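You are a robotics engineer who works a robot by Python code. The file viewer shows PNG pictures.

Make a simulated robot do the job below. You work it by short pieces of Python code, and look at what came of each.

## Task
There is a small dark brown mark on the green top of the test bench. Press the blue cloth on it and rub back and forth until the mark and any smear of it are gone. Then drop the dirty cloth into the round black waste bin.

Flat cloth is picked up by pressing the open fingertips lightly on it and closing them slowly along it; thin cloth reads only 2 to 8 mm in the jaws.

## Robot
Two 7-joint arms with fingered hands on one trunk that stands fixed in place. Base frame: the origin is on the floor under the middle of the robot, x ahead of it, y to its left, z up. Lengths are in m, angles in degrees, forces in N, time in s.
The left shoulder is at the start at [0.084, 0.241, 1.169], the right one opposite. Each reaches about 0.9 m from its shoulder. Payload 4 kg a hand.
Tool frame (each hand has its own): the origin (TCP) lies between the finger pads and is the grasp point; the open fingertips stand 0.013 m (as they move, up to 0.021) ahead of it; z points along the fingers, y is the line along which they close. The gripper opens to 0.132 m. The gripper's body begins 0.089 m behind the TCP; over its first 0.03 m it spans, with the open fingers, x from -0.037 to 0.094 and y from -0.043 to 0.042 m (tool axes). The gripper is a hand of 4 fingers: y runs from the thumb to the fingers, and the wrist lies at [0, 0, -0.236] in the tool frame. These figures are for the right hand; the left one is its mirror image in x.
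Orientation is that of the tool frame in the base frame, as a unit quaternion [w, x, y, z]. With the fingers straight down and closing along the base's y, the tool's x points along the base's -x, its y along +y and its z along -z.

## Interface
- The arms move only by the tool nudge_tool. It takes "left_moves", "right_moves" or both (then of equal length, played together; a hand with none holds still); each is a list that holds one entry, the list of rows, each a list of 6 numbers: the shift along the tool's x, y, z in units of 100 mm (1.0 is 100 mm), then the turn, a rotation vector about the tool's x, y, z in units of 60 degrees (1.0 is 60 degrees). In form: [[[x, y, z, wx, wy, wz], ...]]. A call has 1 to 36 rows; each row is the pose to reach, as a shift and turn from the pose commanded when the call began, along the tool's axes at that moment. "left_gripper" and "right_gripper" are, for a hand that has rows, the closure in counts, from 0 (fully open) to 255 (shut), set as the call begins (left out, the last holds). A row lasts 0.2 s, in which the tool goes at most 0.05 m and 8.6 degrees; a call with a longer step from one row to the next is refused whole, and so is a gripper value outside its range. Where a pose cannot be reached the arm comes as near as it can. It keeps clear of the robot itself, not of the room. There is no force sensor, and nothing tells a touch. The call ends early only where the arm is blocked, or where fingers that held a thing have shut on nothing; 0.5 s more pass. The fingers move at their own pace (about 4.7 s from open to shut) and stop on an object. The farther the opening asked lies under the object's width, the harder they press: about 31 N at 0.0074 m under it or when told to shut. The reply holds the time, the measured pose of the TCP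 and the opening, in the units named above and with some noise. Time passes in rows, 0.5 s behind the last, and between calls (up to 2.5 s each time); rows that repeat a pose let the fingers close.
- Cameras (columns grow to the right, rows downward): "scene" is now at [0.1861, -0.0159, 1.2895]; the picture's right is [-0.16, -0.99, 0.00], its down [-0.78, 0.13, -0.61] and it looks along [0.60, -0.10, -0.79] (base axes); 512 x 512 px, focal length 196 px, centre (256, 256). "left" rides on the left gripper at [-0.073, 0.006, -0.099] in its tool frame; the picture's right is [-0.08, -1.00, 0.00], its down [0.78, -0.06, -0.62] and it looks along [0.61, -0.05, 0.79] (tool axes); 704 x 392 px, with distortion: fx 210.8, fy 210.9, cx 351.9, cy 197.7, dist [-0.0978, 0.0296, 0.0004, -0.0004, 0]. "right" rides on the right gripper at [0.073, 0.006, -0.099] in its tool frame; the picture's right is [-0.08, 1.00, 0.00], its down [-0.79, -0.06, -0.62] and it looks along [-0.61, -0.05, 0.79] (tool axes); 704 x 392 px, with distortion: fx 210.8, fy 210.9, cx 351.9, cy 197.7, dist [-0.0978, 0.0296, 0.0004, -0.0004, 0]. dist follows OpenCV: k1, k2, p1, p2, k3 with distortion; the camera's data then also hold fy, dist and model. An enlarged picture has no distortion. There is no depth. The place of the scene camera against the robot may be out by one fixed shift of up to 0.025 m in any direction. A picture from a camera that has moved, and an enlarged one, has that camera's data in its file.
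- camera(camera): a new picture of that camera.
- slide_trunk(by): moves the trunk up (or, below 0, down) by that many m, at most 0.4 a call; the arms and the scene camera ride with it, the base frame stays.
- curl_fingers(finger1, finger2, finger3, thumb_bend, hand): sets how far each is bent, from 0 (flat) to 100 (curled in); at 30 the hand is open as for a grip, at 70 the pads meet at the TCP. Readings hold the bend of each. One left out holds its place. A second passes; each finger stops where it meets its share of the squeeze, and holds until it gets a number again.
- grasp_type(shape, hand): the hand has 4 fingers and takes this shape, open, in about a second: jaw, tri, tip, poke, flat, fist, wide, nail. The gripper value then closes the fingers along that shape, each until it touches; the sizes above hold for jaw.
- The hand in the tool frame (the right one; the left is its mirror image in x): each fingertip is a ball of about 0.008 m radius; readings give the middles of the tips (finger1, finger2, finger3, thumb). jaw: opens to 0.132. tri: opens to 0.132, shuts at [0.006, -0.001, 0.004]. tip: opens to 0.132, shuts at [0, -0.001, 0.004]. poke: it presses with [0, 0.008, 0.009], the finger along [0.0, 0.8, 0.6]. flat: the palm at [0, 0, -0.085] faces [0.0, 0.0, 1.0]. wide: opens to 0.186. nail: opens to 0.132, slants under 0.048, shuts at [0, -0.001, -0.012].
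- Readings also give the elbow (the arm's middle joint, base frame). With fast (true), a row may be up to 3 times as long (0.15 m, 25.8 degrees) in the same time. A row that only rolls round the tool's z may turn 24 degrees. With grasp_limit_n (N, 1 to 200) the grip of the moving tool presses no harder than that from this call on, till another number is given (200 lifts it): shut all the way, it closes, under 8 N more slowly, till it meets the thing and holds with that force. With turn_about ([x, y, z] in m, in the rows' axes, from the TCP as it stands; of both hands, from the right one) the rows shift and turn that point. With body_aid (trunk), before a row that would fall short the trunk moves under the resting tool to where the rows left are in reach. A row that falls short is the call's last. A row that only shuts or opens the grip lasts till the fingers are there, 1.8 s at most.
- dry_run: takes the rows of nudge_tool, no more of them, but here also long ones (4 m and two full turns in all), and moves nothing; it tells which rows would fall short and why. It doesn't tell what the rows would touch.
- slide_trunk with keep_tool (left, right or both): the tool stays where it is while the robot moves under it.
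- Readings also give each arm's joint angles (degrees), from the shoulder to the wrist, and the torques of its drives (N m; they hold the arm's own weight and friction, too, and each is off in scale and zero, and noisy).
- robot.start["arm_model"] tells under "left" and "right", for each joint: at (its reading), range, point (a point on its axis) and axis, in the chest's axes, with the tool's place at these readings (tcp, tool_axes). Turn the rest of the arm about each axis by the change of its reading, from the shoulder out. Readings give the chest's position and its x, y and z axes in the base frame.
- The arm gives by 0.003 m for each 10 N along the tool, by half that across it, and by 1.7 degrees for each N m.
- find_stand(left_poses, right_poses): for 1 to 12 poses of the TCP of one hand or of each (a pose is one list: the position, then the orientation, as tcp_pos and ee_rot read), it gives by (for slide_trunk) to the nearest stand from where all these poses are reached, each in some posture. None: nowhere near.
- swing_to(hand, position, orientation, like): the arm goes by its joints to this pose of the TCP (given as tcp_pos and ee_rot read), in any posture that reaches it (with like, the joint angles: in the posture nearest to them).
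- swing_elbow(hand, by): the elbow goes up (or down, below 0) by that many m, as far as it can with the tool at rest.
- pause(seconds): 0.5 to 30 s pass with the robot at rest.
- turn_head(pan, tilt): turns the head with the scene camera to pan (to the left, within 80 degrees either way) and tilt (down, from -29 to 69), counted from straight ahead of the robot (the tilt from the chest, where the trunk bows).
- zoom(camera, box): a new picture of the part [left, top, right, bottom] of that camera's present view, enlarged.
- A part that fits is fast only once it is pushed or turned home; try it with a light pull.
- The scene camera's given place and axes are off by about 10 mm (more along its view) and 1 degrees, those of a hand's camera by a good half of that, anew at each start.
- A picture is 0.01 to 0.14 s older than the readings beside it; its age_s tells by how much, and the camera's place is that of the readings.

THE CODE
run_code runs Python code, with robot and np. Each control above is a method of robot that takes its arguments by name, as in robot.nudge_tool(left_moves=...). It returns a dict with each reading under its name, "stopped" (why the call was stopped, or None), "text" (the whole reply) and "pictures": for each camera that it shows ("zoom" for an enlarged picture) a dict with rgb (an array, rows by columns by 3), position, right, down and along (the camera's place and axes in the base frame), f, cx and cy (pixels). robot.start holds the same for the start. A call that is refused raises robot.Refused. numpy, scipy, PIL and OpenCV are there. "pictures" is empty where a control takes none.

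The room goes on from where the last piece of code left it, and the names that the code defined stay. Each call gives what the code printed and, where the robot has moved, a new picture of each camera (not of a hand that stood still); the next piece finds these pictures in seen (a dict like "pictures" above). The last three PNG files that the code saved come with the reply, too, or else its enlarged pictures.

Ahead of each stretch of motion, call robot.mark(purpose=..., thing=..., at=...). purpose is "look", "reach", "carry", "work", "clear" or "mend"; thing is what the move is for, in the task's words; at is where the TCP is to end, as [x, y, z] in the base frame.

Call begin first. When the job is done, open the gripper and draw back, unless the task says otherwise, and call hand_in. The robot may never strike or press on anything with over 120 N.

Request:
begin()

```text
The code runs in /workdir/runs/start0.
time_s: 0.0
left_tcp_pos: [0.5308, -0.0067, 1.0092]
left_ee_rot: [0.0, 0.0, 1.0, -0.001]
left_width: 0.1319
left_shape: jaw
left_bend: [30.0, 30.0, 30.0, 30.0]
left_fingertips: [[-0.0229, 0.074, 0.0045], [0.0005, 0.0741, 0.0046], [0.0231, 0.074, 0.0047], [-0.0003, -0.0757, 0.0037]]
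left_joint angles: [125.3, 9.6, 66.4, 88.0, 119.1, 74.5, -21.4]
left_joint torques: [16.84, 0.65, 6.94, -3.66, -0.29, 0.18, 0.15]
left_elbow: [0.3907, 0.2717, 1.3175]
right_tcp_pos: [0.4761, -0.4595, 1.0336]
right_ee_rot: [0.0, 0.0, 1.0, 0.0]
right_width: 0.1319
right_shape: jaw
right_bend: [30.0, 30.0, 30.0, 30.0]
right_fingertips: [[0.0224, 0.0735, 0.0044], [-0.001, 0.0738, 0.0049], [-0.0232, 0.0736, 0.0053], [0.0006, -0.0748, 0.0046]]
right_joint angles: [134.4, -15.5, -63.7, 102.8, -123.3, 70.5, 17.0]
right_joint torques: [18.29, -2.61, -5.17, -4.5, -0.03, -0.06, 0.1]
right_elbow: [0.3646, -0.1754, 1.3618]
trunk travel left (down, up): [-0.182, 0.169]
chest position: [0.0655, 0.0002, 1.1716]
chest axes: [[0.9913, 0.0, -0.1314], [0.0, 1.0, 0.0], [0.1314, 0.0, 0.9913]]
head pan, tilt: [-9.3, 52.5]
at 0 s; pictures: scene, right, left
```

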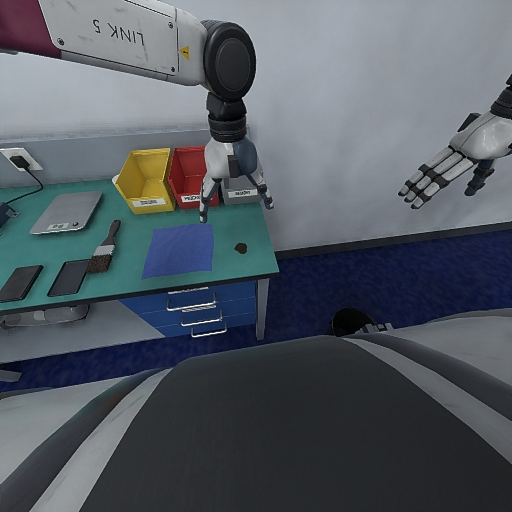

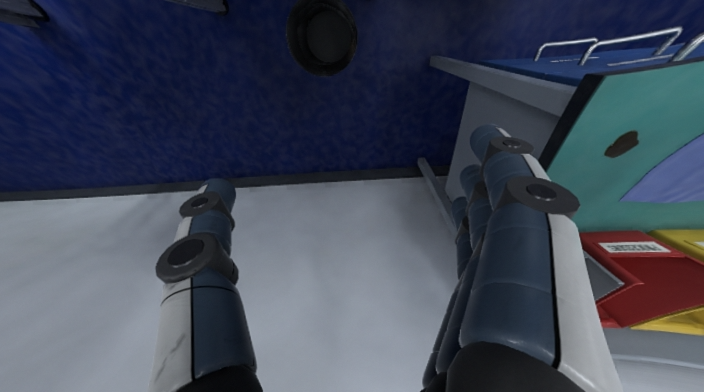

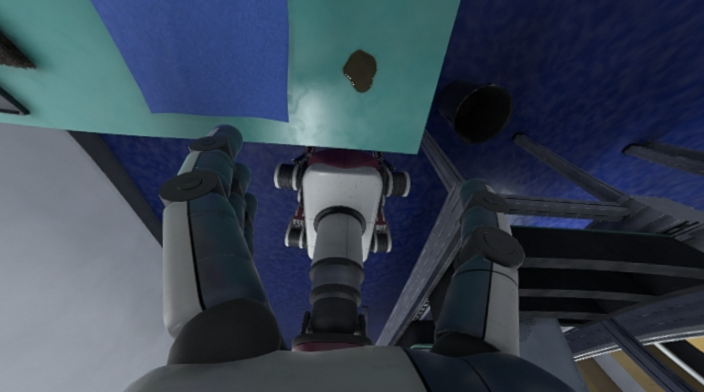

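```python
import numpy as np, cv2
from PIL import Image
S=robot.start
print(S.keys())
for k,p in S['pictures'].items():
    print(k,{a:(b if a!='rgb' else b.shape) for a,b in p.items()})
print(S['arm_model'])
z1=robot.zoom(camera='scene',box=[130,190,290,310])
z2=robot.zoom(camera='scene',box=[300,270,420,370])
z3=robot.zoom(camera='left',box=[220,0,540,180])
for z in (z1,z2,z3): print({a:(b if a!='rgb' else b.shape) for a,b in z['pictures']['zoom'].items()})
```

```text
dict_keys(['stopped', 'text', 'time_s', 'left_tcp_pos', 'left_ee_rot', 'left_width', 'left_shape', 'left_bend', 'left_fingertips', 'left_joint angles', 'left_joint torques', 'left_elbow', 'right_tcp_pos', 'right_ee_rot', 'right_width', 'right_shape', 'right_bend', 'right_fingertips', 'right_joint angles', 'right_joint torques', 'right_elbow', 'trunk travel left (down, up)', 'chest position', 'chest axes', 'head pan, tilt', 'pictures', 'arm_model'])
scene {'position': array([ 0.1861, -0.0159,  1.2895]), 'right': array([-0.1609, -0.987 ,  0.    ]), 'down': array([-0.7828,  0.1276, -0.609 ]), 'along': array([ 0.6011, -0.098 , -0.7931]), 'f': 195.8, 'cx': 256.0, 'cy': 256.0, 'age_s': 0.021, 'rgb': (512, 512, 3)}
right {'position': array([ 0.4023, -0.4529,  1.1338]), 'right': array([ 7.700e-02,  9.971e-01, -9.000e-04]), 'down': array([ 0.7855, -0.0601,  0.616 ]), 'along': array([ 0.6141, -0.0481, -0.7879]), 'f': 210.8, 'cx': 351.9, 'cy': 197.7, 'fy': 210.9, 'dist': array([-0.0978,  0.0296,  0.0004, -0.0004,  0.    ]), 'model': 'radial', 'age_s': 0.035, 'rgb': (392, 704, 3)}
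left {'position': array([ 0.6047, -0.0021,  1.108 ]), 'right': array([ 0.0769, -0.9971, -0.    ]), 'down': array([-0.7851, -0.0606,  0.6164]), 'along': array([-0.6146, -0.0473, -0.7875]), 'f': 210.8, 'cx': 351.9, 'cy': 197.7, 'fy': 210.9, 'dist': array([-0.0978,  0.0296,  0.0004, -0.0004,  0.    ]), 'model': 'radial', 'age_s': 0.037, 'rgb': (392, 704, 3)}
{'left': {'at': [125.3, 9.62, 66.39, 88.02, 119.09, 74.52, -21.41], 'range': [[-66.0, 170.0], [-23.0, 147.0], [-147.0, 147.0], [2.0, 144.0], [-164.0, 164.0], [-115.0, 115.0], [-172.0, 172.0]], 'point': [[0.02, 0.1702, 0.0], [0.02, 0.2412, 0.0], [0.1029, 0.2584, 0.0587], [0.307, 0.271, 0.1883], [0.37, 0.1861, 0.1837], [0.4527, -0.0071, 0.1366], [0.46, -0.0071, 0.0821]], 'axis': [[0.0, -1.0, 0.0], [-0.5779, 0.0, 0.8161], [-0.8046, -0.1671, -0.5698], [0.4749, 0.3949, -0.7865], [-0.384, 0.8971, 0.2185], [0.9229, 0.3652, 0.1224], [-0.1314, -0.0001, 0.9913]], 'slides': [False, False, False, False, False, False, False], 'tcp': [0.4838, -0.0071, -0.0977], 'tool_axes': [[-0.9913, -0.0001, -0.1314], [-0.0002, 1.0, 0.0001], [0.1314, 0.0001, -0.9913]]}, 'right': {'at': [134.41, -15.52, -63.69, 102.78, -123.29, 70.53, 17.04], 'range': [[-66.0, 170.0], [-23.0, 147.0], [-147.0, 147.0], [2.0, 144.0], [-164.0, 164.0], [-115.0, 115.0], [-172.0, 172.0]], 'point': [[0.02, -0.1702, 0.0], [0.02, -0.2412, 0.0], [0.0909, -0.2137, 0.0694], [0.2709, -0.1757, 0.2269], [0.3267, -0.2649, 0.216], [0.3951, -0.4591, 0.1526], [0.4022, -0.4592, 0.0981]], 'axis': [[0.0, -1.0, 0.0], [0.6998, 0.0, -0.7144], [0.6884, 0.2675, 0.6743], [0.5426, 0.4271, -0.7233], [0.3172, -0.9015, -0.2944], [0.948, 0.2927, 0.1251], [0.1309, 0.0, -0.9914]], 'slides': [False, False, False, False, False, False, False], 'tcp': [0.426, -0.4592, -0.0817], 'tool_axes': [[-0.9914, 0.0004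, -0.1309], [0.0004, 1.0, 0.0], [0.1309, 0.0, -0.9914]]}}
{'position': array([ 0.1861, -0.0159,  1.2895]), 'right': array([-0.1609, -0.987 ,  0.    ]), 'down': array([-0.7828,  0.1276, -0.609 ]), 'along': array([ 0.6011, -0.098 , -0.7931]), 'f': 626.4, 'cx': 403.2, 'cy': 275.2, 'age_s': 0.021, 'rgb': (512, 512, 3)}
{'position': array([ 0.1861, -0.0159,  1.2895]), 'right': array([-0.1609, -0.987 ,  0.    ]), 'down': array([-0.7828,  0.1276, -0.609 ]), 'along': array([ 0.6011, -0.098 , -0.7931]), 'f': 835.2, 'cx': -187.7, 'cy': -17.1, 'age_s': 0.021, 'rgb': (512, 512, 3)}
{'position': array([ 0.6047, -0.0021,  1.108 ]), 'right': array([ 0.0769, -0.9971, -0.    ]), 'down': array([-0.7851, -0.0606,  0.6164]), 'along': array([-0.6146, -0.0473, -0.7875]), 'f': 417.1, 'cx': 291.4, 'cy': 425.3, 'age_s': 0.037, 'rgb': (390, 704, 3)}
at 0 s; pictures: 002_zoom.png, 003_zoom.png, 004_zoom.png
```

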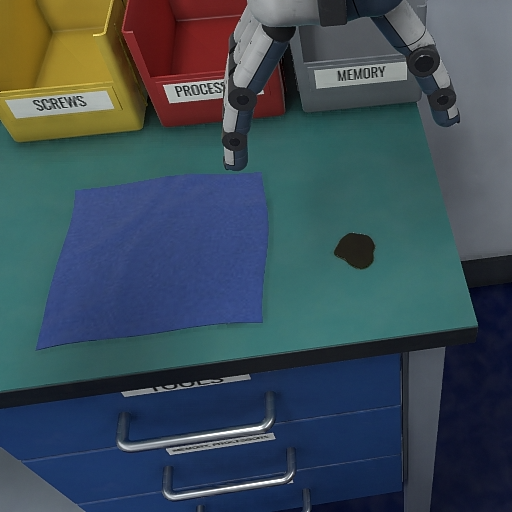

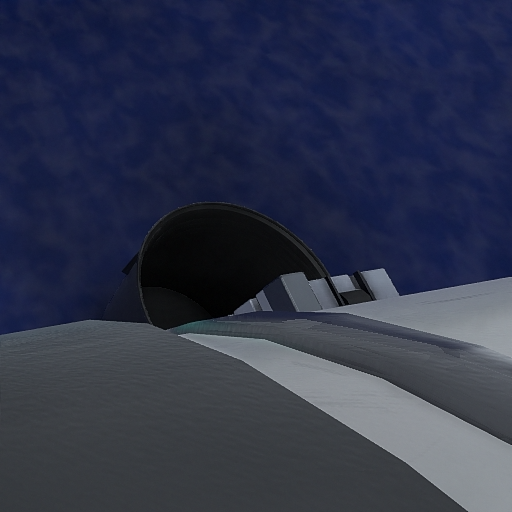

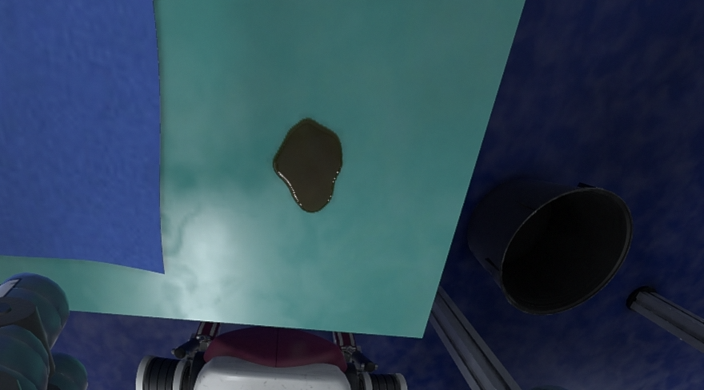

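```python
z4=robot.zoom(camera='right',box=[540,50,704,250])
z5=robot.zoom(camera='right',box=[250,0,400,100])
z6=robot.zoom(camera='left',box=[60,0,460,200])
for z in (z4,z5,z6): print({a:(b if a!='rgb' else b.shape) for a,b in z['pictures']['zoom'].items()})
```

```text
{'position': array([ 0.4023, -0.4529,  1.1338]), 'right': array([ 7.700e-02,  9.971e-01, -9.000e-04]), 'down': array([ 0.7855, -0.0601,  0.616 ]), 'along': array([ 0.6141, -0.0481, -0.7879]), 'f': 378.7, 'cx': -155.0, 'cy': 288.8, 'age_s': 0.035, 'rgb': (390, 704, 3)}
{'position': array([ 0.4023, -0.4529,  1.1338]), 'right': array([ 7.700e-02,  9.971e-01, -9.000e-04]), 'down': array([ 0.7855, -0.0601,  0.616 ]), 'along': array([ 0.6141, -0.0481, -0.7879]), 'f': 719.1, 'cx': 451.5, 'cy': 731.0, 'age_s': 0.035, 'rgb': (390, 704, 3)}
{'position': array([ 0.6047, -0.0021,  1.108 ]), 'right': array([ 0.0769, -0.9971, -0.    ]), 'down': array([-0.7851, -0.0606,  0.6164]), 'along': array([-0.6146, -0.0473, -0.7875]), 'f': 344.2, 'cx': 512.0, 'cy': 368.5, 'age_s': 0.037, 'rgb': (390, 704, 3)}
at 0 s; pictures: 005_zoom.png, 006_zoom.png, 007_zoom.png
```

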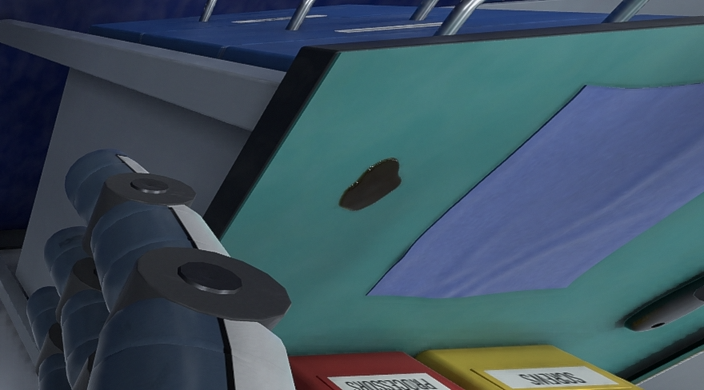

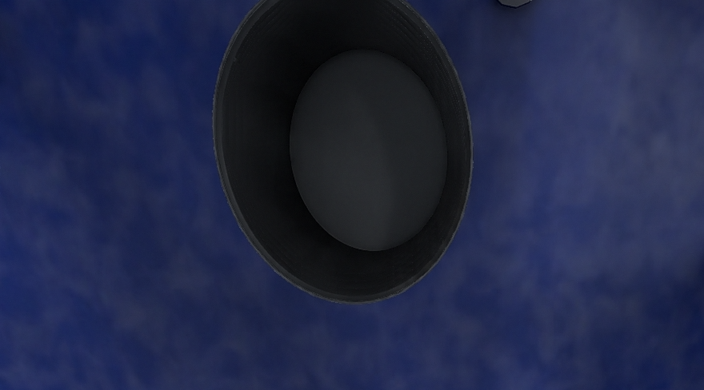

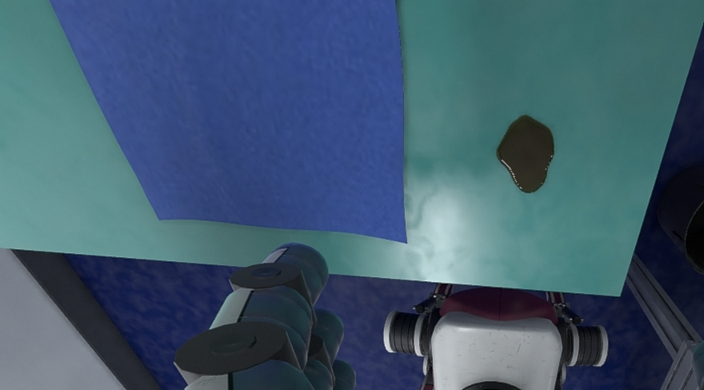

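```python
def ray(p,u,v):
    if 'dist' in p and p.get('dist') is not None:
        K=np.array([[p['f'],0,p['cx']],[0,p.get('fy',p['f']),p['cy']],[0,0,1]])
        x,y=cv2.undistortPointsIter(np.array([[[u,v]]],float),K,np.array(p['dist']),None,None,(3,100,1e-9))[0,0]
    else:
        x=(u-p['cx'])/p['f'];y=(v-p['cy'])/p['f']
    d=p['along']+x*p['right']+y*p['down']
    return np.array(p['position']),d/np.linalg.norm(d)
def tri(rs):
    A=np.zeros((3,3));b=np.zeros(3)
    for o,d in rs:
        M=np.eye(3)-np.outer(d,d);A+=M;b+=M@o
    X=np.linalg.solve(A,b)
    return X,[round(float(np.linalg.norm(np.cross(X-o,d))),4) for o,d in rs]
def onz(p,u,v,z):
    o,d=ray(p,u,v);return o+d*(z-o[2])/d[2]
def proj(p,X):
    d=np.array(X)-p['position'];c=np.array([d@p['right'],d@p['down'],d@p['along']])
    if p.get('dist') is not None:
        K=np.array([[p['f'],0,p['cx']],[0,p.get('fy',p['f']),p['cy']],[0,0,1]])
        return cv2.projectPoints(c[None],np.zeros(3),np.zeros(3),K,np.array(p['dist']))[0][0,0]
    return np.array([p['cx']+p['f']*c[0]/c[2],p['cy']+p['f']*c[1]/c[2]])
Z=[None]+[z['pictures']['zoom'] for z in (z1,z2,z3,z4,z5,z6)]
np.set_printoptions(precision=4,suppress=True)
pts={'corner':[(1,477,326),(6,620,296),(4,339,51)],
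'mark':[(1,355.5,250),(6,526,152),(4,371,184)],
'clothNR':[(1,262,322),(6,407,243),(4,585,85)],
'clothNL':[(1,37,348),(6,160,219)],
'clothFR':[(1,261,172),(4,367,295)]}
for k,v in pts.items():
    rs=[ray(Z[i],u,w) for i,u,w in v]
    print(k,tri(rs))
    if len(rs)==3:
        print('   SL',tri(rs[:2]),'LR',tri(rs[1:]),'SR',tri([rs[0],rs[2]]))
```

```text
corner (array([ 0.467 , -0.118 ,  0.8255]), [0.0103, 0.0097, 0.0073])
   SL (array([ 0.4716, -0.1202,  0.8213]), [0.0089, 0.0089]) LR (array([ 0.4657, -0.1103,  0.8186]), [0.0049, 0.0049]) SR (array([ 0.4608, -0.1257,  0.8378]), [0.003, 0.003])
mark (array([ 0.5707, -0.0222,  0.8276]), [0.0107, 0.0101, 0.0077])
   SL (array([ 0.5763, -0.0235,  0.824 ]), [0.0094, 0.0094]) LR (array([ 0.5714, -0.0124,  0.8198]), [0.0048, 0.0048]) SR (array([ 0.5608, -0.0328,  0.8382]), [0.0031, 0.0031])
clothNR (array([0.502 , 0.0668, 0.8306]), [0.0094, 0.0098, 0.0077])
   SL (array([0.5071, 0.0664, 0.8278]), [0.0085, 0.0085]) LR (array([0.5007, 0.079 , 0.8223]), [0.0048, 0.0048]) SR (array([0.4937, 0.0553, 0.8404]), [0.002, 0.002])
clothNL (array([0.5115, 0.2532, 0.8301]), [0.0059, 0.0059])
clothFR (array([0.6828, 0.0522, 0.8383]), [0.0018, 0.0018])
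at 0 s; pictures: none, as the robot has not moved
```

```python
from scipy.spatial.transform import Rotation as Rot
def Rq(q): return Rot.from_quat([q[1],q[2],q[3],q[0]]).as_matrix()
def qR(R):
    q=Rot.from_matrix(R).as_quat();return [q[3],q[0],q[1],q[2]]
def tips(r,h): return np.array(r[h+'_tcp_pos'])+np.array(r[h+'_fingertips'])@Rq(r[h+'_ee_rot']).T
def overlay(p,Xs,name,rad=0.008):
    im=np.ascontiguousarray(p['rgb']).copy()
    for X in Xs:
        u=proj(p,X);d=(X-p['position'])@p['along']
        cv2.circle(im,(int(round(u[0])),int(round(u[1]))),max(2,int(p['f']*rad/d)),(255,0,0),1)
        print(name,u)
    Image.fromarray(im).save(name)
za=robot.zoom(camera='scene',box=[190,140,285,235])['pictures']['zoom']
zb=robot.zoom(camera='scene',box=[390,125,495,230])['pictures']['zoom']
overlay(za,tips(S,'left'),'a.png');overlay(zb,tips(S,'right'),'b.png')
overlay(S['pictures']['left'],tips(S,'left'),'c.png')
```

```text
a.png [ 16.0829 376.0972]
a.png [ 13.9994 413.5643]
a.png [ 12.3684 452.1208]
a.png [380.0485 371.2206]
b.png [108.7274 406.5909]
b.png [ 73.1388 373.5636]
b.png [ 42.6511 344.0268]
b.png [375.741  342.1907]
c.png [217.039 146.215]
c.png [228.3981 181.8777]
c.png [237.9334 209.715 ]
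c.png [469.3133 197.0367]
at 0 s; pictures: a.png, b.png, c.png
```

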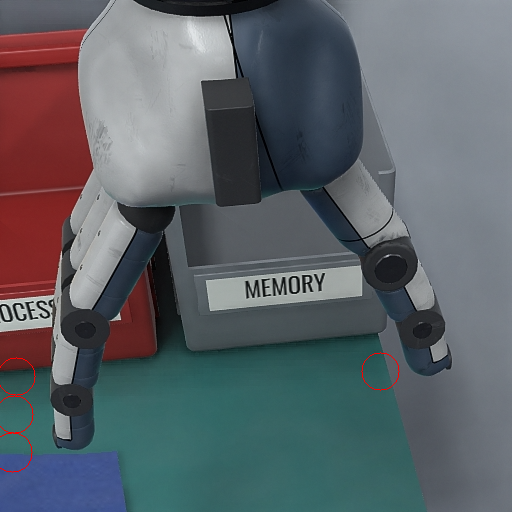

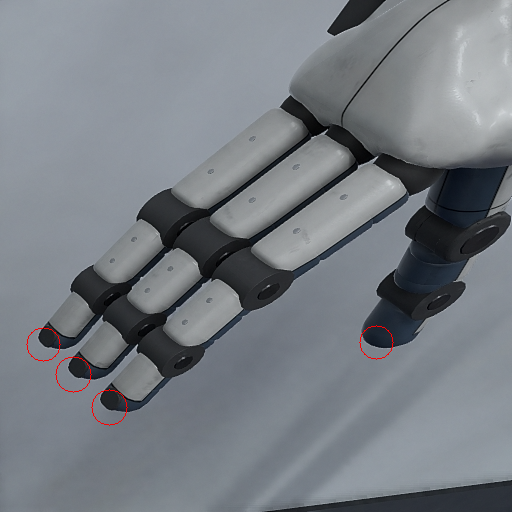

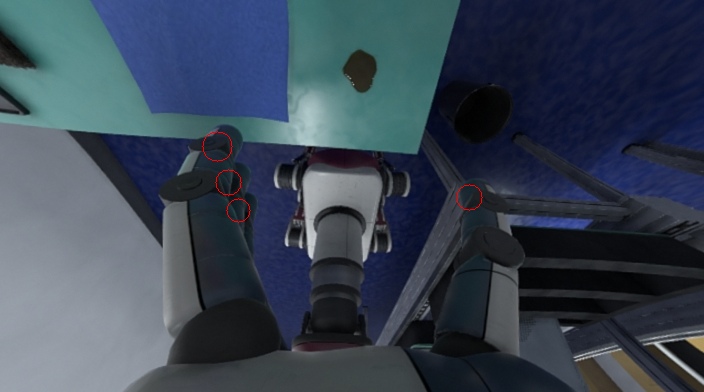

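```python
zc=robot.zoom(camera='left',box=[170,100,530,260])['pictures']['zoom']
zd=robot.zoom(camera='right',box=[170,100,550,260])['pictures']['zoom']
def bright(p,g=0.6):
    q=dict(p);q['rgb']=(255*(p['rgb']/255.)**g).astype(np.uint8);return q
overlay(bright(zc),tips(S,'left'),'a.png');overlay(bright(zd),tips(S,'right'),'b.png')
ze=robot.zoom(camera='left',box=[420,70,540,150])['pictures']['zoom']
Image.fromarray(bright(ze,0.5)['rgb']).save('c.png')
```

```text
a.png [ 99.9083 132.7343]
a.png [123.8256 200.5927]
a.png [142.7282 252.6559]
a.png [574.9283 229.0082]
b.png [566.2466 136.9305]
b.png [545.1777 199.6498]
b.png [528.105  247.0919]
b.png [128.2069 222.5476]
at 0 s; pictures: a.png, b.png, c.png
```

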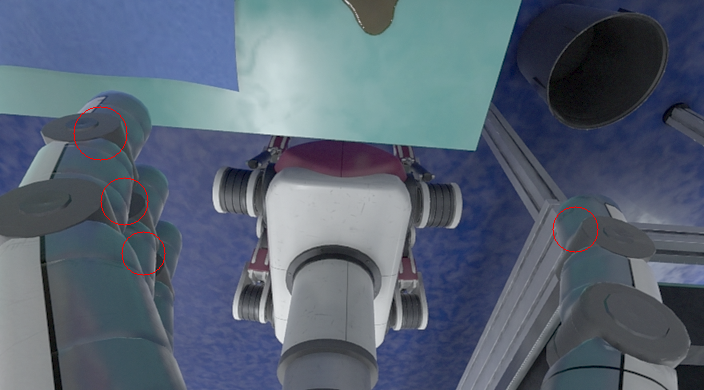

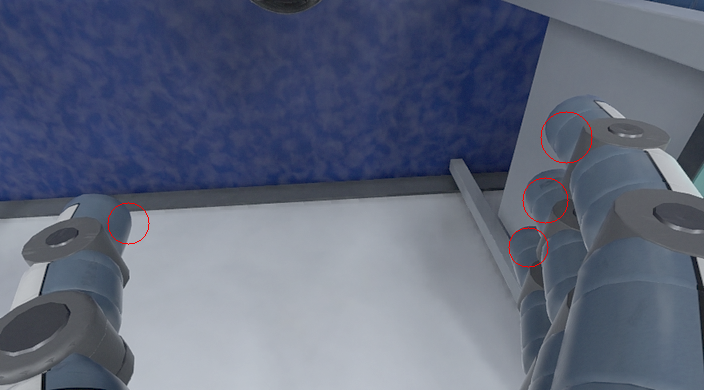

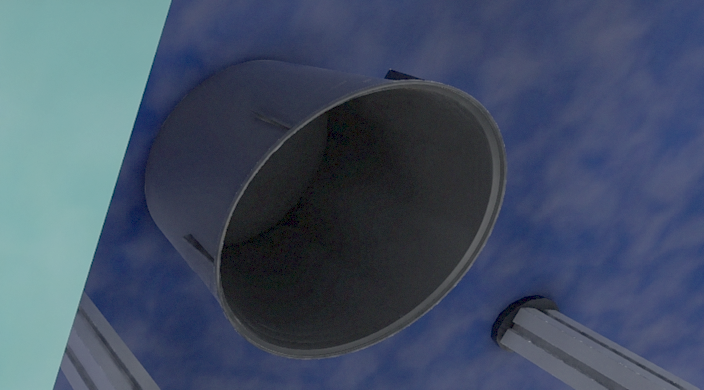

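```python
from scipy.optimize import least_squares
def adj(p,c):
    q=dict(p);R=Rot.from_rotvec(c[3:]).as_matrix()
    q['position']=p['position']+c[:3]
    for a in('right','down','along'): q[a]=R@p[a]
    return q
cam_of={1:0,2:0,3:1,6:1,4:2,5:2}
tl,tr=tips(S,'left'),tips(S,'right')
known=[(0,za,tl[2],(74,428)),(0,za,tl[3],(429,355))]+[(0,zb,tr[i],u) for i,u in enumerate([(120,395),(86,362),(56,332),(385,326)])]\
 +[(1,zc,tl[i],u) for i,u in enumerate([(120,122),(143,191),(160,243),(587,223)])]+[(2,zd,tr[i],u) for i,u in enumerate([(578,127),(552,195),(533,249),(103,222)])]
rim=[(1,ze,u) for u in [(507,180),(480,105),(420,80),(330,104),(260,160),(218,260),(235,330),(305,359),(400,331),(470,268)]]\
 +[(2,Z[5],u) for u in [(213,130),(230,40),(240,230),(300,288),(360,303),(430,272),(473,160),(455,65)]]\
 +[(0,Z[2],u) for u in [(205,202),(160,220),(138,275),(148,320),(270,218),(322,265)]]
names=list(pts)
def res(x):
    C=x[:18].reshape(3,6);h=x[18];P=x[19:29].reshape(-1,2);b=x[29:]
    r=[]
    for i in range(3):
        r+=list(C[i,:3]/(0.014 if i==0 else 0.004))+list(C[i,3:]/np.radians(0.7 if i==0 else 0.4))
    for j,k in enumerate(names):
        X=np.r_[P[j],h+(0.002 if 'cloth' in k else 0)]
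        for i,u,v in pts[k]: r+=list((proj(adj(Z[i],C[cam_of[i]]),X)-[u,v])/1.5)
    for c,p,X,u in known:
        o,d=ray(adj(p,C[c]),*u);r+=list(np.cross(X-o,d)/0.0025)
    for c,p,u in rim:
        X=onz(adj(p,C[c]),*u,b[2]);r.append((np.linalg.norm(X[:2]-b[:2])-b[3])/0.004)
    return np.array(r)
x0=np.r_[np.zeros(18),0.825,np.array([tri([ray(Z[i],u,w) for i,u,w in pts[k]])[0][:2] for k in names]).ravel(),0.28,-0.48,0.28,0.12]
sol=least_squares(res,x0);x=sol.x
sd=np.sqrt(np.diag(np.linalg.inv(sol.jac.T@sol.jac)))
C=x[:18].reshape(3,6);print(C[:,:3],np.degrees(C[:,3:]));print('h',x[18],sd[18]);print(dict(zip(names,x[19:29].reshape(-1,2))));print('bin',x[29:],sd[29:],sol.cost)
H=x[18];sc=adj(Z[1],C[0])
for k,u in dict(FL=(76,191),FR=(261,172),NR=(262,322),NL=(37,348),greyL=(301,112),greyR=(420,100),redR=(286,116),redL=(162,127),yel=(143,130),m1=(334,250),m2=(375,246),m3=(353,233),m4=(362,269),edge=(0,392),edgeR=(418,106)).items(): print(k,onz(sc,*u,H))
s0=adj(S['pictures']['scene'],C[0])
for k,u in dict(brush=(107,271),brush2=(120,221)).items(): print(k,onz(s0,*u,H))
```

```text
[[-0.0141  0.0212  0.0081]
 [-0.0014  0.0046  0.0029]
 [ 0.0042  0.0012 -0.0052]] [[ 0.1628  0.2197  0.0226]
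 [-0.0232  0.2607 -0.0908]
 [-0.0408 -0.3027  0.1837]]
h 0.8164070102116885 0.002156056811114346
{'corner': array([ 0.4655, -0.1092]), 'mark': array([ 0.5719, -0.01  ]), 'clothNR': array([0.5007, 0.0831]), 'clothNL': array([0.5045, 0.28  ]), 'clothFR': array([0.6992, 0.0789])}
bin [ 0.3943 -0.5535  0.2597  0.1214] [0.0038 0.0048 0.011  0.0016] 9.355349474264383
FL [0.7034 0.2771 0.8164]
FR [0.7006 0.0796 0.8164]
NR [0.5016 0.0835 0.8164]
NL [0.5062 0.2816 0.8164]
greyL [0.7976 0.0294 0.8164]
greyR [ 0.7969 -0.1161  0.8164]
redR [0.793  0.0476 0.8164]
redL [0.7966 0.1929 0.8164]
yel [0.7947 0.2146 0.8164]
m1 [0.576  0.0105 0.8164]
m2 [ 0.5745 -0.0305  0.8164]
m3 [ 0.5953 -0.0107  0.8164]
m4 [ 0.5477 -0.0141  0.8164]
edge [0.4664 0.3044 0.8164]
edgeR [ 0.7858 -0.1117  0.8164]
brush [0.55   0.3863 0.8164]
brush2 [0.7683 0.4031 0.8164]
at 0 s; pictures: none, as the robot has not moved
```

```python
R0=Rq([0,0,1,0])
def Rz(a): return Rot.from_euler('z',a,degrees=True).as_matrix()
def Rx(a): return Rot.from_euler('x',a,degrees=True).as_matrix()
def Ry(a): return Rot.from_euler('y',a,degrees=True).as_matrix()
def pose(p,R): return [float(v) for v in list(p)+qR(R)]
for yaw in (0,30,60,90):
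  for y in (0.13,0.18):
    R=Rz(yaw)@R0
    r=robot.find_stand(right_poses=[pose([0.60,y,0.825],R),pose([0.60,y,0.95],R),pose([0.57,-0.01,0.83],R),pose([0.394,-0.553,0.7],R)])
    print('R',yaw,y,r['text'])
for tilt in (0,-30,-60,-80):
  for z in (0.7,0.9):
    R=Rx(tilt)@R0
    r=robot.find_stand(left_poses=[pose([0.394,-0.553,z],R)])
    print('L',tilt,z,R[:,2],r['text'])
```

```text
R 0 0.13 by: None
R 0 0.18 by: None
R 30 0.13 by: None
R 30 0.18 by: None
R 60 0.13 by: None
R 60 0.18 by: None
R 90 0.13 by: None
R 90 0.18 by: None
L 0 0.7 [ 0.  0. -1.] by: None
L 0 0.9 [ 0.  0. -1.] by: None
L -30 0.7 [ 0.    -0.5   -0.866] by: None
L -30 0.9 [ 0.    -0.5   -0.866] by: None
L -60 0.7 [ 0.    -0.866 -0.5  ] by: None
L -60 0.9 [ 0.    -0.866 -0.5  ] by: None
L -80 0.7 [ 0.     -0.9848 -0.1736] by: None
L -80 0.9 [ 0.     -0.9848 -0.1736] by: None
at 0 s; pictures: scene
```

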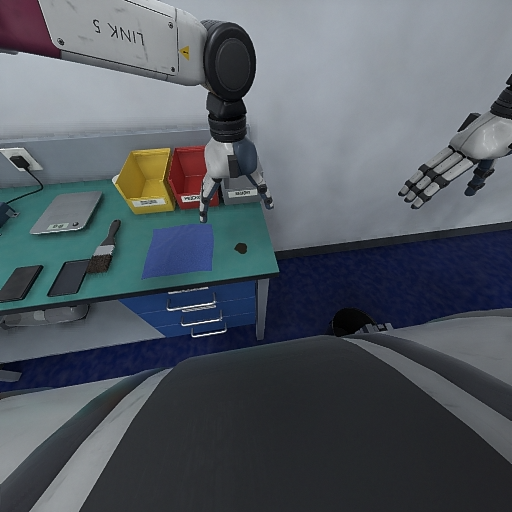

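```python
def fs(h,ps):
    r=robot.find_stand(**{h+'_poses':ps});return r['text']
for z in (0.6,0.7,0.8,0.9): print('bin',z,[fs('right',[pose([0.394,-0.553,z],Rz(a)@R0)]) for a in (0,45,90)])
print('mark',[fs('right',[pose([0.57,-0.01,0.83],Rz(a)@R0)]) for a in (0,45,90)])
for xx in (0.54,0.57,0.6):
  for y in (0.11,0.14,0.18):
    print('cloth',xx,y,[fs('right',[pose([xx,y,0.825],Rz(a)@R0)]) for a in (0,45,90)])
for y in (-0.3,-0.4,-0.45,-0.5,-0.55):
    print('L',y,[fs('left',[pose([0.39,y,1.0],Rx(t)@R0)]) for t in (0,-45,-75,-90)])
```

```text
bin 0.6 ['by: -0.1', 'by: -0.1', 'by: -0.1']
bin 0.7 ['by: 0.0', 'by: 0.0', 'by: 0.0']
bin 0.8 ['by: 0.0', 'by: 0.0', 'by: 0.0']
bin 0.9 ['by: 0.0', 'by: 0.0', 'by: 0.0']
mark ['by: None', 'by: None', 'by: 0.1']
cloth 0.54 0.11 ['by: None', 'by: None', 'by: None']
cloth 0.54 0.14 ['by: None', 'by: None', 'by: None']
cloth 0.54 0.18 ['by: None', 'by: None', 'by: None']
cloth 0.57 0.11 ['by: None', 'by: None', 'by: None']
cloth 0.57 0.14 ['by: None', 'by: None', 'by: None']
cloth 0.57 0.18 ['by: None', 'by: None', 'by: None']
cloth 0.6 0.11 ['by: None', 'by: None', 'by: None']
cloth 0.6 0.14 ['by: None', 'by: None', 'by: None']
cloth 0.6 0.18 ['by: None', 'by: None', 'by: None']
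L -0.3 ['by: None', 'by: 0.0', 'by: 0.0', 'by: 0.0']
L -0.4 ['by: None', 'by: None', 'by: 0.0', 'by: 0.0']
L -0.45 ['by: None', 'by: None', 'by: None', 'by: None']
L -0.5 ['by: None', 'by: None', 'by: None', 'by: None']
L -0.55 ['by: None', 'by: None', 'by: None', 'by: None']
at 0 s; pictures: scene
```

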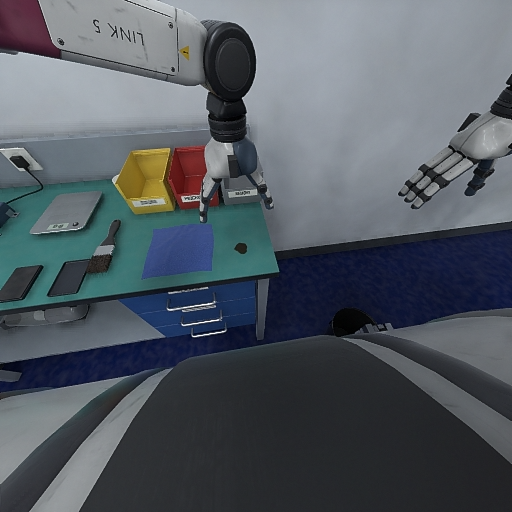

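```python
AM=S['arm_model']
def chest(r): return np.array(r['chest position']),np.array(r['chest axes']).T
CP,CR=chest(S)
def fk(h,q,cp=None,cr=None):
    cp=CP if cp is None else cp; cr=CR if cr is None else cr
    m=AM[h];R=np.eye(3);t=np.zeros(3);P=[];A=[]
    for i in range(7):
        a=np.array(m['axis'][i]);a=a/np.linalg.norm(a);p=np.array(m['point'][i])
        P.append(cp+cr@(R@p+t));A.append(cr@R@a)
        Ri=cv2.Rodrigues(a*np.radians(q[i]-m['at'][i]))[0]
        t=t+R@(p-Ri@p);R=R@Ri
    return cp+cr@(R@np.array(m['tcp'])+t),cr@R@np.array(m['tool_axes']).T,np.array(P),np.array(A)
for h in('left','right'): print(fk(h,S[h+'_joint angles'])[:3])
def ik(h,p,R,q0=None,n=6,cp=None,cr=None,mar=2):
    m=AM[h];lo,hi=np.array(m['range']).T;lo=lo+mar;hi=hi-mar
    best=None;rng=np.random.default_rng(0)
    for k in range(n):
        qs=np.clip((m['at'] if q0 is None else q0)+(rng.normal(0,40,7) if k else 0)*np.ones(7),lo+.1,hi-.1)
        def f(q):
            a,b,_,_=fk(h,q,cp,cr);return np.r_[(a-p),0.2*cv2.Rodrigues(b@R.T)[0].ravel(),1e-6*(q-qs)]
        s=least_squares(f,qs,bounds=(lo,hi),max_nfev=60)
        e=np.linalg.norm(s.fun[:6])
        if best is None or e<best[0]: best=(e,s.x)
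        if e<1e-3:break
    return best
lp=pose([0.45,0.45,1.05],R0)
for p in ([0.57,-0.01,0.83],[0.57,0.12,0.825],[0.6,0.18,0.825]):
    print(p,[robot.find_stand(left_poses=[lp],right_poses=[pose(p,Rz(a)@R0)])['text'] for a in (0,45,90)])
```

```text
(array([ 0.5323, -0.0072,  1.0112]), array([[-0.9999, -0.0003,  0.0001],
       [-0.0002,  1.    , -0.0004],
       [-0.0001, -0.0004, -0.9999]]), array([[ 0.0853,  0.1704,  1.169 ],
       [ 0.0853,  0.2414,  1.169 ],
       [ 0.1752,  0.2586,  1.2163],
       [ 0.3946,  0.2711,  1.3179],
       [ 0.4564,  0.1862,  1.3051],
       [ 0.5322, -0.007 ,  1.2476],
       [ 0.5323, -0.0071,  1.1926]]))
(array([ 0.4768, -0.4592,  1.0345]), array([[-1.    ,  0.0003, -0.0008],
       [ 0.0003,  1.    , -0.0003],
       [ 0.0008, -0.0004, -1.    ]]), array([[ 0.0853, -0.17  ,  1.169 ],
       [ 0.0853, -0.241 ,  1.169 ],
       [ 0.1647, -0.2135,  1.2284],
       [ 0.3639, -0.1756,  1.3609],
       [ 0.4177, -0.2649,  1.3427],
       [ 0.4771, -0.4591,  1.2708],
       [ 0.4769, -0.4592,  1.2159]]))
[0.57, -0.01, 0.83] ['by: None', 'by: None', 'by: 0.1']
[0.57, 0.12, 0.825] ['by: None', 'by: None', 'by: None']
[0.6, 0.18, 0.825] ['by: None', 'by: None', 'by: None']
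at 0 s; pictures: scene
```

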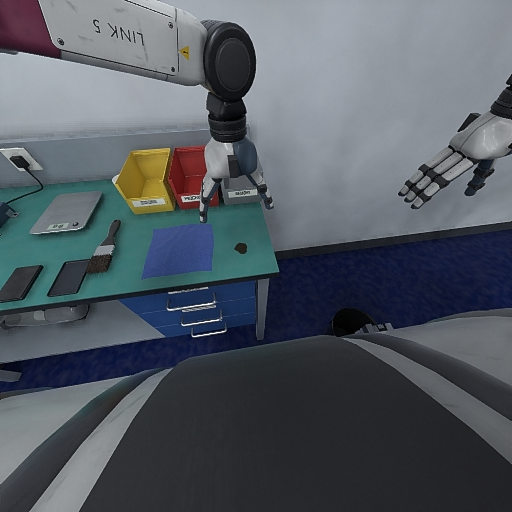

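```python
import time
t0=time.time()
def lean(az,t,roll=0):  # fingers lean toward azimuth az by t, closing line horizontal when roll=0
    return Rz(az)@Ry(-t)@R0@Rz(roll)
for p in ([0.57,-0.01,0.83],[0.55,0.12,0.825],[0.58,0.15,0.825],[0.6,0.18,0.825]):
    for az in (45,70,90):
        out=[]
        for t in (0,15,30,45,60):
            e,q=ik('right',np.array(p),lean(az,t),n=2)
            out.append((t,round(e,3),fs('right',[pose(p,lean(az,t))])[4:]))
        print(p,az,out)
print(time.time()-t0)
```

```text
[0.57, -0.01, 0.83] 45 [(0, np.float64(0.026), 'None'), (15, np.float64(0.0), 'None'), (30, np.float64(0.0), '-0.1'), (45, np.float64(0.0), '0.0'), (60, np.float64(0.0), '0.0')]
[0.57, -0.01, 0.83] 70 [(0, np.float64(0.026), 'None'), (15, np.float64(0.0), '0.1'), (30, np.float64(0.0), '-0.1'), (45, np.float64(0.0), '0.0'), (60, np.float64(0.0), '0.0')]
[0.57, -0.01, 0.83] 90 [(0, np.float64(0.026), '0.1'), (15, np.float64(0.0), '0.1'), (30, np.float64(0.0), '-0.1'), (45, np.float64(0.0), '0.0'), (60, np.float64(0.0), '0.0')]
[0.55, 0.12, 0.825] 45 [(0, np.float64(0.07), 'None'), (15, np.float64(0.0), '0.1'), (30, np.float64(0.0), '-0.1'), (45, np.float64(0.0), '0.0'), (60, np.float64(0.0), '0.0')]
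[0.55, 0.12, 0.825] 70 [(0, np.float64(0.07), 'None'), (15, np.float64(0.026), '0.1'), (30, np.float64(0.0), '-0.1'), (45, np.float64(0.0), '-0.1'), (60, np.float64(0.0), '0.0')]
[0.55, 0.12, 0.825] 90 [(0, np.float64(0.07), 'None'), (15, np.float64(0.022), '0.1'), (30, np.float64(0.0), '0.1'), (45, np.float64(0.0), '0.1'), (60, np.float64(0.0), '0.0')]
[0.58, 0.15, 0.825] 45 [(0, np.float64(0.083), 'None'), (15, np.float64(0.0), 'None'), (30, np.float64(0.0), 'None'), (45, np.float64(0.0), '0.0'), (60, np.float64(0.0), '0.0')]
[0.58, 0.15, 0.825] 70 [(0, np.float64(0.083), 'None'), (15, np.float64(0.039), 'None'), (30, np.float64(0.0), '0.1'), (45, np.float64(0.0), '0.1'), (60, np.float64(0.0), '0.1')]
[0.58, 0.15, 0.825] 90 [(0, np.float64(0.083), 'None'), (15, np.float64(0.036), 'None'), (30, np.float64(0.0), 'None'), (45, np.float64(0.0), 'None'), (60, np.float64(0.0), '0.0')]
[0.6, 0.18, 0.825] 45 [(0, np.float64(0.097), 'None'), (15, np.float64(0.0), 'None'), (30, np.float64(0.0), 'None'), (45, np.float64(0.0), '-0.1'), (60, np.float64(0.0), '0.0')]
[0.6, 0.18, 0.825] 70 [(0, np.float64(0.097), 'None'), (15, np.float64(0.052), 'None'), (30, np.float64(0.008), 'None'), (45, np.float64(0.0), '0.1'), (60, np.float64(0.0), '0.1')]
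[0.6, 0.18, 0.825] 90 [(0, np.float64(0.097), 'None'), (15, np.float64(0.05), 'None'), (30, np.float64(0.004), 'None'), (45, np.float64(0.0), 'None'), (60, np.float64(0.0), 'None')]
9.9395751953125
at 0 s; pictures: scene
```

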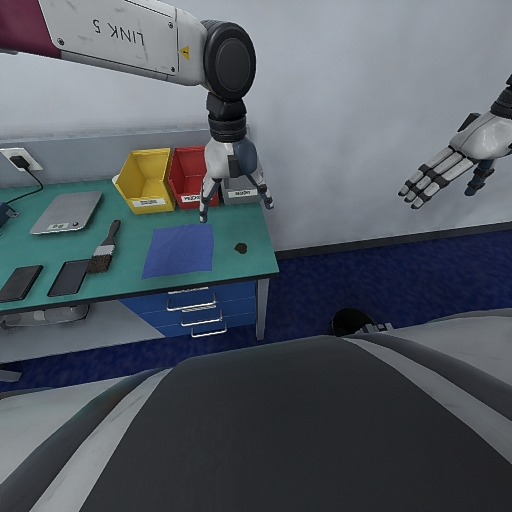

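```python
qL=np.array(S['left_joint angles'])
for p in ([0.57,-0.01,0.83],[0.55,0.12,0.825],[0.58,0.15,0.825],[0.6,0.18,0.825],[0.394,-0.553,0.7],S['right_tcp_pos']):
    for az,t in ((0,0),(45,0),(90,0),(45,10),(45,20)):
        e,q=ik('right',np.array(p),lean(az,t),q0=qL,n=3)
        pm=[p[0],-p[1],p[2]]
        print(p,az,t,round(e,3),q.round(0),fk('right',q)[2][3],'| mirrored left',fs('left',[pose(pm,lean(-az,t))]))
```

```text
[0.57, -0.01, 0.83] 0 0 0.0 [121.  -8.  31.  80. 142.  43. 140.] [ 0.4052 -0.1781  1.2805] | mirrored left by: -0.1
[0.57, -0.01, 0.83] 45 0 0.0 [119.  -5.  35.  80. 135.  46.  99.] [ 0.4106 -0.1931  1.2722] | mirrored left by: -0.1
[0.57, -0.01, 0.83] 90 0 0.0 [116.  -1.  41.  79. 126.  50.  59.] [ 0.4172 -0.2136  1.2574] | mirrored left by: -0.1
[0.57, -0.01, 0.83] 45 10 0.0 [123.  -3.  32.  90. 129.  29. 105.] [ 0.4042 -0.2079  1.2953] | mirrored left by: 0.0
[0.57, -0.01, 0.83] 45 20 0.0 [126.  -1.  29.  99. 108.  15. 126.] [ 0.4002 -0.2201  1.3074] | mirrored left by: 0.0
[0.55, 0.12, 0.825] 0 0 0.0 [111. -19.  44.  62. 132.  56. 152.] [ 0.3999 -0.1106  1.2214] | mirrored left by: -0.1
[0.55, 0.12, 0.825] 45 0 0.0 [109. -17.  47.  62. 127.  58. 108.] [ 0.404  -0.118   1.2142] | mirrored left by: -0.1
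[0.55, 0.12, 0.825] 90 0 0.0 [109. -17.  47.  62. 127.  58.  64.] [ 0.4041 -0.1183  1.2138] | mirrored left by: -0.1
[0.55, 0.12, 0.825] 45 10 0.0 [115. -14.  44.  76. 122.  41. 117.] [ 0.404  -0.1361  1.2476] | mirrored left by: -0.1
[0.55, 0.12, 0.825] 45 20 0.0 [118. -12.  41.  87. 104.  27. 136.] [ 0.4037 -0.1511  1.2652] | mirrored left by: 0.0
[0.58, 0.15, 0.825] 0 0 0.0 [ 97. -21.  63.  41. 111.  72. 149.] [ 0.3967 -0.0949  1.1496] | mirrored left by: -0.1
[0.58, 0.15, 0.825] 45 0 0.0 [ 94. -19.  70.  41. 102.  75. 104.] [ 0.3981 -0.0999  1.1373] | mirrored left by: -0.1
[0.58, 0.15, 0.825] 90 0 0.0 [ 95. -20.  66.  41. 107.  73.  59.] [ 0.3975 -0.0973  1.1443] | mirrored left by: -0.1
[0.58, 0.15, 0.825] 45 10 0.0 [107. -16.  50.  61. 119.  50. 112.] [ 0.4065 -0.1215  1.2048] | mirrored left by: -0.1
[0.58, 0.15, 0.825] 45 20 0.0 [112. -13.  46.  74. 109.  34. 125.] [ 0.4087 -0.14    1.2317] | mirrored left by: -0.1
[0.6, 0.18, 0.825] 0 0 0.018 [ 85. -21.  90.  36.  79.  80. 147.] [ 0.388  -0.0897  1.1041] | mirrored left by: None
[0.6, 0.18, 0.825] 45 0 0.018 [ 85. -21.  90.  36.  79.  80. 102.] [ 0.388  -0.0897  1.1041] | mirrored left by: None
[0.6, 0.18, 0.825] 90 0 0.018 [ 85. -21.  90.  36.  79.  80.  57.] [ 0.388  -0.0897  1.1041] | mirrored left by: None
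[0.6, 0.18, 0.825] 45 10 0.0 [ 96. -19.  66.  45. 103.  63. 108.] [ 0.4001 -0.1028  1.1456] | mirrored left by: -0.1
[0.6, 0.18, 0.825] 45 20 0.0 [105. -15.  52.  62. 107.  42. 119.] [ 0.4094 -0.1264  1.1933] | mirrored left by: -0.1
[0.394, -0.553, 0.7] 0 0 0.0 [124.  68.   7.  94. 103.  32. 101.] [ 0.2176 -0.5575  1.2012] | mirrored left by: 0.0
[0.394, -0.553, 0.7] 45 0 0.0 [118.  76.  21.  94.  94.  40.  58.] [ 0.1853 -0.5707  1.176 ] | mirrored left by: 0.0
[0.394, -0.553, 0.7] 90 0 0.0 [113.  78.  29.  94.  91.  44.  13.] [ 0.1743 -0.5739  1.1656] | mirrored left by: 0.0
[0.394, -0.553, 0.7] 45 10 0.0 [119.  83.  22.  93. 101.  36.  45.] [ 0.1442 -0.5804  1.162 ] | mirrored left by: 0.0
[0.394, -0.553, 0.7] 45 20 0.0 [125.  87.  15.  90. 120.  31.  24.] [ 0.1209 -0.5834  1.1543] | mirrored left by: 0.0
[0.4761, -0.4595, 1.0336] 0 0 0.0 [168.  60.  15. 103. 116.  78. 109.] [ 0.172  -0.5357  1.325 ] | mirrored left by: 0.0
[0.4761, -0.4595, 1.0336] 45 0 0.0 [168.  60.  15. 103. 116.  78.  64.] [ 0.172  -0.5357  1.325 ] | mirrored left by: 0.0
[0.4761, -0.4595, 1.0336] 90 0 0.0 [159.  69.  32. 103. 108.  87.  23.] [ 0.1731 -0.5567  1.2757] | mirrored left by: 0.0
[0.4761, -0.4595, 1.0336] 45 10 0.0 [168.  77.  26. 105. 107.  84.  66.] [ 0.1409 -0.5727  1.2436] | mirrored left by: 0.0
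[0.4761, -0.4595, 1.0336] 45 20 0.0 [166.  89.  35. 107. 104.  85.  64.] [ 0.1168 -0.5839  1.1813] | mirrored left by: 0.0
at 0 s; pictures: scene
```

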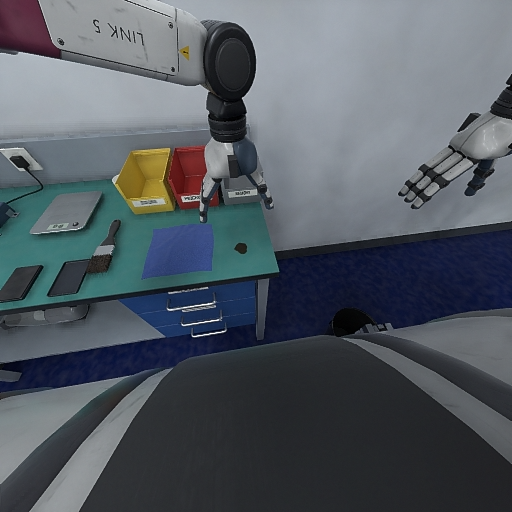

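```python
def row(p0,Ra,p,R):
    return [float(v) for v in np.r_[Ra.T@(np.array(p)-p0)/0.1,np.degrees(Rot.from_matrix(Ra.T@R).as_rotvec())/60]]
pL=np.array(S['left_tcp_pos'])
for p in ([0.57,0.01,0.83],[0.55,-0.12,0.825],[0.57,-0.14,0.825],[0.58,-0.15,0.825],[0.58,-0.17,0.825],[0.6,-0.18,0.825]):
    r=robot.dry_run(left_moves=[[row(pL,R0,np.array(p)+[0,0,0.12],R0),row(pL,R0,p,R0)]])
    print(p,r['text'])
```

```text
[0.57, 0.01, 0.83] every row is in reach
left fingertips at the last pose, as now bent (base frame): [[0.593, 0.084, 0.827], [0.57, 0.084, 0.827], [0.547, 0.084, 0.827], [0.57, -0.066, 0.828]]
[0.55, -0.12, 0.825] every row is in reach
left fingertips at the last pose, as now bent (base frame): [[0.573, -0.046, 0.822], [0.55, -0.046, 0.822], [0.527, -0.046, 0.822], [0.55, -0.196, 0.823]]
[0.57, -0.14, 0.825] left hand would fall short: row 2 (row 2: the arm would meet the robot's body; short by 0.01 m and 0.0 degrees; the last pose is in reach with the trunk moved by -0.05 m; with body_aid the robot looks for a place from which the rows are in reach)
left fingertips at the last pose, as now bent (base frame): [[0.593, -0.066, 0.822], [0.57, -0.066, 0.822], [0.547, -0.066, 0.822], [0.57, -0.216, 0.823]]
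[0.58, -0.15, 0.825] left hand would fall short: row 1, 2 (row 1: the arm would meet the robot's body; short by 0.019 m and 0.0 degrees; the last pose is in reach with the trunk moved by -0.1 m; with body_aid the robot looks for a place from which the rows are in reach)
left fingertips at the last pose, as now bent (base frame): [[0.603, -0.076, 0.822], [0.58, -0.076, 0.822], [0.557, -0.076, 0.822], [0.58, -0.226, 0.823]]
[0.58, -0.17, 0.825] left hand would fall short: row 1, 2 (row 1: the arm would meet the robot's body; short by 0.038 m and 0.0 degrees; no clear posture reaches the last pose from here; it does with the tool turned by [-11.0, -11.0, 0.0] degrees about the base axes; with body_aid the robot looks for a place from which the rows are in reach)
left fingertips at the last pose, as now bent (base frame): [[0.603, -0.096, 0.822], [0.58, -0.096, 0.822], [0.557, -0.096, 0.822], [0.58, -0.246, 0.823]]
[0.6, -0.18, 0.825] left hand would fall short: row 1, 2 (row 1: the arm would meet the robot's body; short by 0.057 m and 0.0 degrees; no clear posture reaches the last pose from here; it does with the tool turned by [-30.0, 0.0, 0.0] degrees about the base axes; with body_aid the robot looks for a place from which the rows are in reach)
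left fingertips at the last pose, as now bent (base frame): [[0.623, -0.106, 0.822], [0.6, -0.106, 0.822], [0.577, -0.106, 0.822], [0.6, -0.256, 0.823]]
at 0 s; pictures: scene
```

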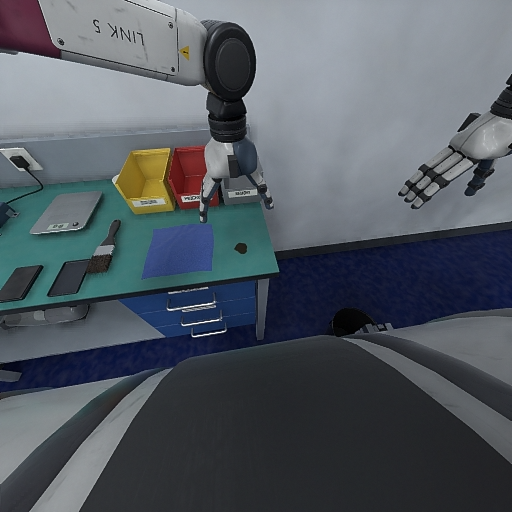

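```python
Rm=Rz(-90)@R0
for g in ([0.58,0.15],[0.575,0.14],[0.57,0.15],[0.56,0.16],[0.58,0.16],[0.59,0.15],[0.6,0.14]):
    print(g,[fs('left',[pose([g[0],-g[1],z],Rm)]) for z in (0.82,0.88,0.93,0.98)])
for z in (0.45,0.5,0.55,0.6): print(z,fs('left',[pose([0.394,0.553,z],Rm)]))
for p in ([0.5,0.46,1.08],[0.5,0.46,1.1]):
    print(robot.dry_run(left_moves=[[row(pL,R0,p,Rz(90)@R0)]])['text'])
print('wall',onz(s0,400,243,0),onz(s0,290,259,0))
qR0=np.array(S['right_joint angles'])
for nm,q1 in dict(a=[109,-17,47,62,127,58,64],b=[109,-17,47,62,-53,-58,-116],c=[109,-17,47,62,-53,-58,64]).items():
    print(nm)
    for s in np.linspace(0,1,9):
        a,b,P,_=fk('right',qR0+(np.array(q1)-qR0)*s);print('  ',a,b[:,2],b[:,0],'elbow',P[3])
```

```text
[0.58, 0.15] ['by: -0.1', 'by: -0.1', 'by: -0.1', 'by: -0.1']
[0.575, 0.14] ['by: -0.1', 'by: -0.1', 'by: -0.1', 'by: -0.1']
[0.57, 0.15] ['by: -0.1', 'by: -0.1', 'by: None', 'by: -0.1']
[0.56, 0.16] ['by: -0.1', 'by: None', 'by: None', 'by: None']
[0.58, 0.16] ['by: -0.1', 'by: -0.1', 'by: -0.1', 'by: -0.1']
[0.59, 0.15] ['by: -0.1', 'by: -0.1', 'by: -0.1', 'by: -0.1']
[0.6, 0.14] ['by: -0.1', 'by: -0.1', 'by: -0.1', 'by: -0.1']
0.45 by: -0.1
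0.5 by: -0.1
0.55 by: -0.1
0.6 by: -0.1
every row is in reach
left fingertips at the last pose, as now bent (base frame): [[0.426, 0.483, 1.077], [0.426, 0.46, 1.077], [0.426, 0.437, 1.077], [0.576, 0.46, 1.078]]
every row is in reach
left fingertips at the last pose, as now bent (base frame): [[0.426, 0.483, 1.097], [0.426, 0.46, 1.097], [0.426, 0.437, 1.097], [0.576, 0.46, 1.098]]
wall [ 1.0841 -1.4173  0.    ] [ 1.0714 -0.4216  0.    ]
a
   [ 0.4768 -0.4592  1.0345] [-0.0008 -0.0003 -1.    ] [-1.      0.0003  0.0008] elbow [ 0.3639 -0.1756  1.3609]
   [ 0.6251 -0.3376  0.9918] [ 0.3817  0.2981 -0.8749] [-0.9221  0.1878 -0.3383] elbow [ 0.3764 -0.1707  1.3394]
   [ 0.7322 -0.218   1.0033] [ 0.6684  0.5158 -0.5358] [-0.7381  0.5487 -0.3925] elbow [ 0.3865 -0.1644  1.3178]
   [ 0.7988 -0.1442  1.04  ] [ 0.8626  0.4873 -0.1355] [-0.4998  0.8623 -0.0809] elbow [ 0.3941 -0.1572  1.2968]
   [ 0.8299 -0.1264  1.0548] [0.9754 0.1945 0.1039] [-0.2205  0.8631  0.4543] elbow [ 0.3995 -0.1493  1.2768]
   [ 0.823  -0.1335  1.0135] [ 0.9787 -0.2039  0.0224] [0.073  0.4482 0.8909] elbow [ 0.4028 -0.1412  1.2582]
   [ 0.7696 -0.1131  0.9232] [ 0.8141 -0.4599 -0.3545] [ 0.2844 -0.2163  0.9339] elbow [ 0.4045 -0.1333  1.2413]
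   [ 0.6696 -0.0279  0.836 ] [ 0.4578 -0.3914 -0.7982] [ 0.2767 -0.7906  0.5463] elbow [ 0.405  -0.1259  1.226 ]
   [0.547  0.1162 0.8208] [-0.0111 -0.0058 -0.9999] [-0.0114 -0.9999  0.0059] elbow [ 0.4048 -0.1195  1.2124]
b
   [ 0.4768 -0.4592  1.0345] [-0.0008 -0.0003 -1.    ] [-1.      0.0003  0.0008] elbow [ 0.3639 -0.1756  1.3609]
   [ 0.572  -0.4182  0.9654] [ 0.1572 -0.043  -0.9866] [-0.9053 -0.4054 -0.1265] elbow [ 0.3764 -0.1707  1.3394]
   [ 0.6502 -0.3468  0.9064] [ 0.3215 -0.0296 -0.9464] [-0.6996 -0.681  -0.2164] elbow [ 0.3865 -0.1644  1.3178]
   [ 0.7024 -0.2599  0.8616] [ 0.4545 -0.0023 -0.8907] [-0.4952 -0.8319 -0.2505] elbow [ 0.3941 -0.1572  1.2968]
   [ 0.7252 -0.1715  0.8303] [ 0.5323  0.0037 -0.8465] [-0.3579 -0.9052 -0.229 ] elbow [ 0.3995 -0.1493  1.2768]
   [ 0.7186 -0.0898  0.809 ] [ 0.5367 -0.0186 -0.8435] [-0.292  -0.9421 -0.165 ] elbow [ 0.4028 -0.1412  1.2582]
   [ 0.6837 -0.0158  0.7963] [ 0.4509 -0.0474 -0.8913] [-0.2522 -0.9647 -0.0763] elbow [ 0.4045 -0.1333  1.2413]
   [0.6239 0.0528 0.797 ] [ 0.2648 -0.0493 -0.963 ] [-0.1726 -0.985   0.003 ] elbow [ 0.405  -0.1259  1.226 ]
   [0.5469 0.1161 0.8208] [-0.0111 -0.006  -0.9999] [-0.0114 -0.9999  0.0061] elbow [ 0.4048 -0.1195  1.2124]
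c
   [ 0.4768 -0.4592  1.0345] [-0.0008 -0.0003 -1.    ] [-1.      0.0003  0.0008] elbow [ 0.3639 -0.1756  1.3609]
   [ 0.572  -0.4183  0.9654] [ 0.1572 -0.043  -0.9866] [-0.9874 -0.0251 -0.1562] elbow [ 0.3764 -0.1707  1.3394]
   [ 0.6502 -0.3469  0.9064] [ 0.3215 -0.0296 -0.9464] [-0.9459  0.0359 -0.3224] elbow [ 0.3865 -0.1644  1.3178]
   [ 0.7024 -0.2599  0.8616] [ 0.4545 -0.0023 -0.8907] [-0.8735  0.1944 -0.4462] elbow [ 0.3941 -0.1572  1.2968]
   [ 0.7253 -0.1716  0.8303] [ 0.5323  0.0037 -0.8465] [-0.7672  0.4249 -0.4805] elbow [ 0.3995 -0.1493  1.2768]
   [ 0.7186 -0.0898  0.809 ] [ 0.5367 -0.0186 -0.8435] [-0.6196  0.6699 -0.409 ] elbow [ 0.4028 -0.1412  1.2582]
   [ 0.6837 -0.0159  0.7963] [ 0.4509 -0.0474 -0.8913] [-0.4271  0.8654 -0.2621] elbow [ 0.4045 -0.1333  1.2413]
   [0.6239 0.0527 0.797 ] [ 0.2648 -0.0493 -0.963 ] [-0.2036  0.9733 -0.1058] elbow [ 0.405  -0.1259  1.226 ]
   [0.5469 0.116  0.8208] [-0.0111 -0.006  -0.9999] [ 0.0114  0.9999 -0.0061] elbow [ 0.4048 -0.1195  1.2124]
at 0 s; pictures: scene
```

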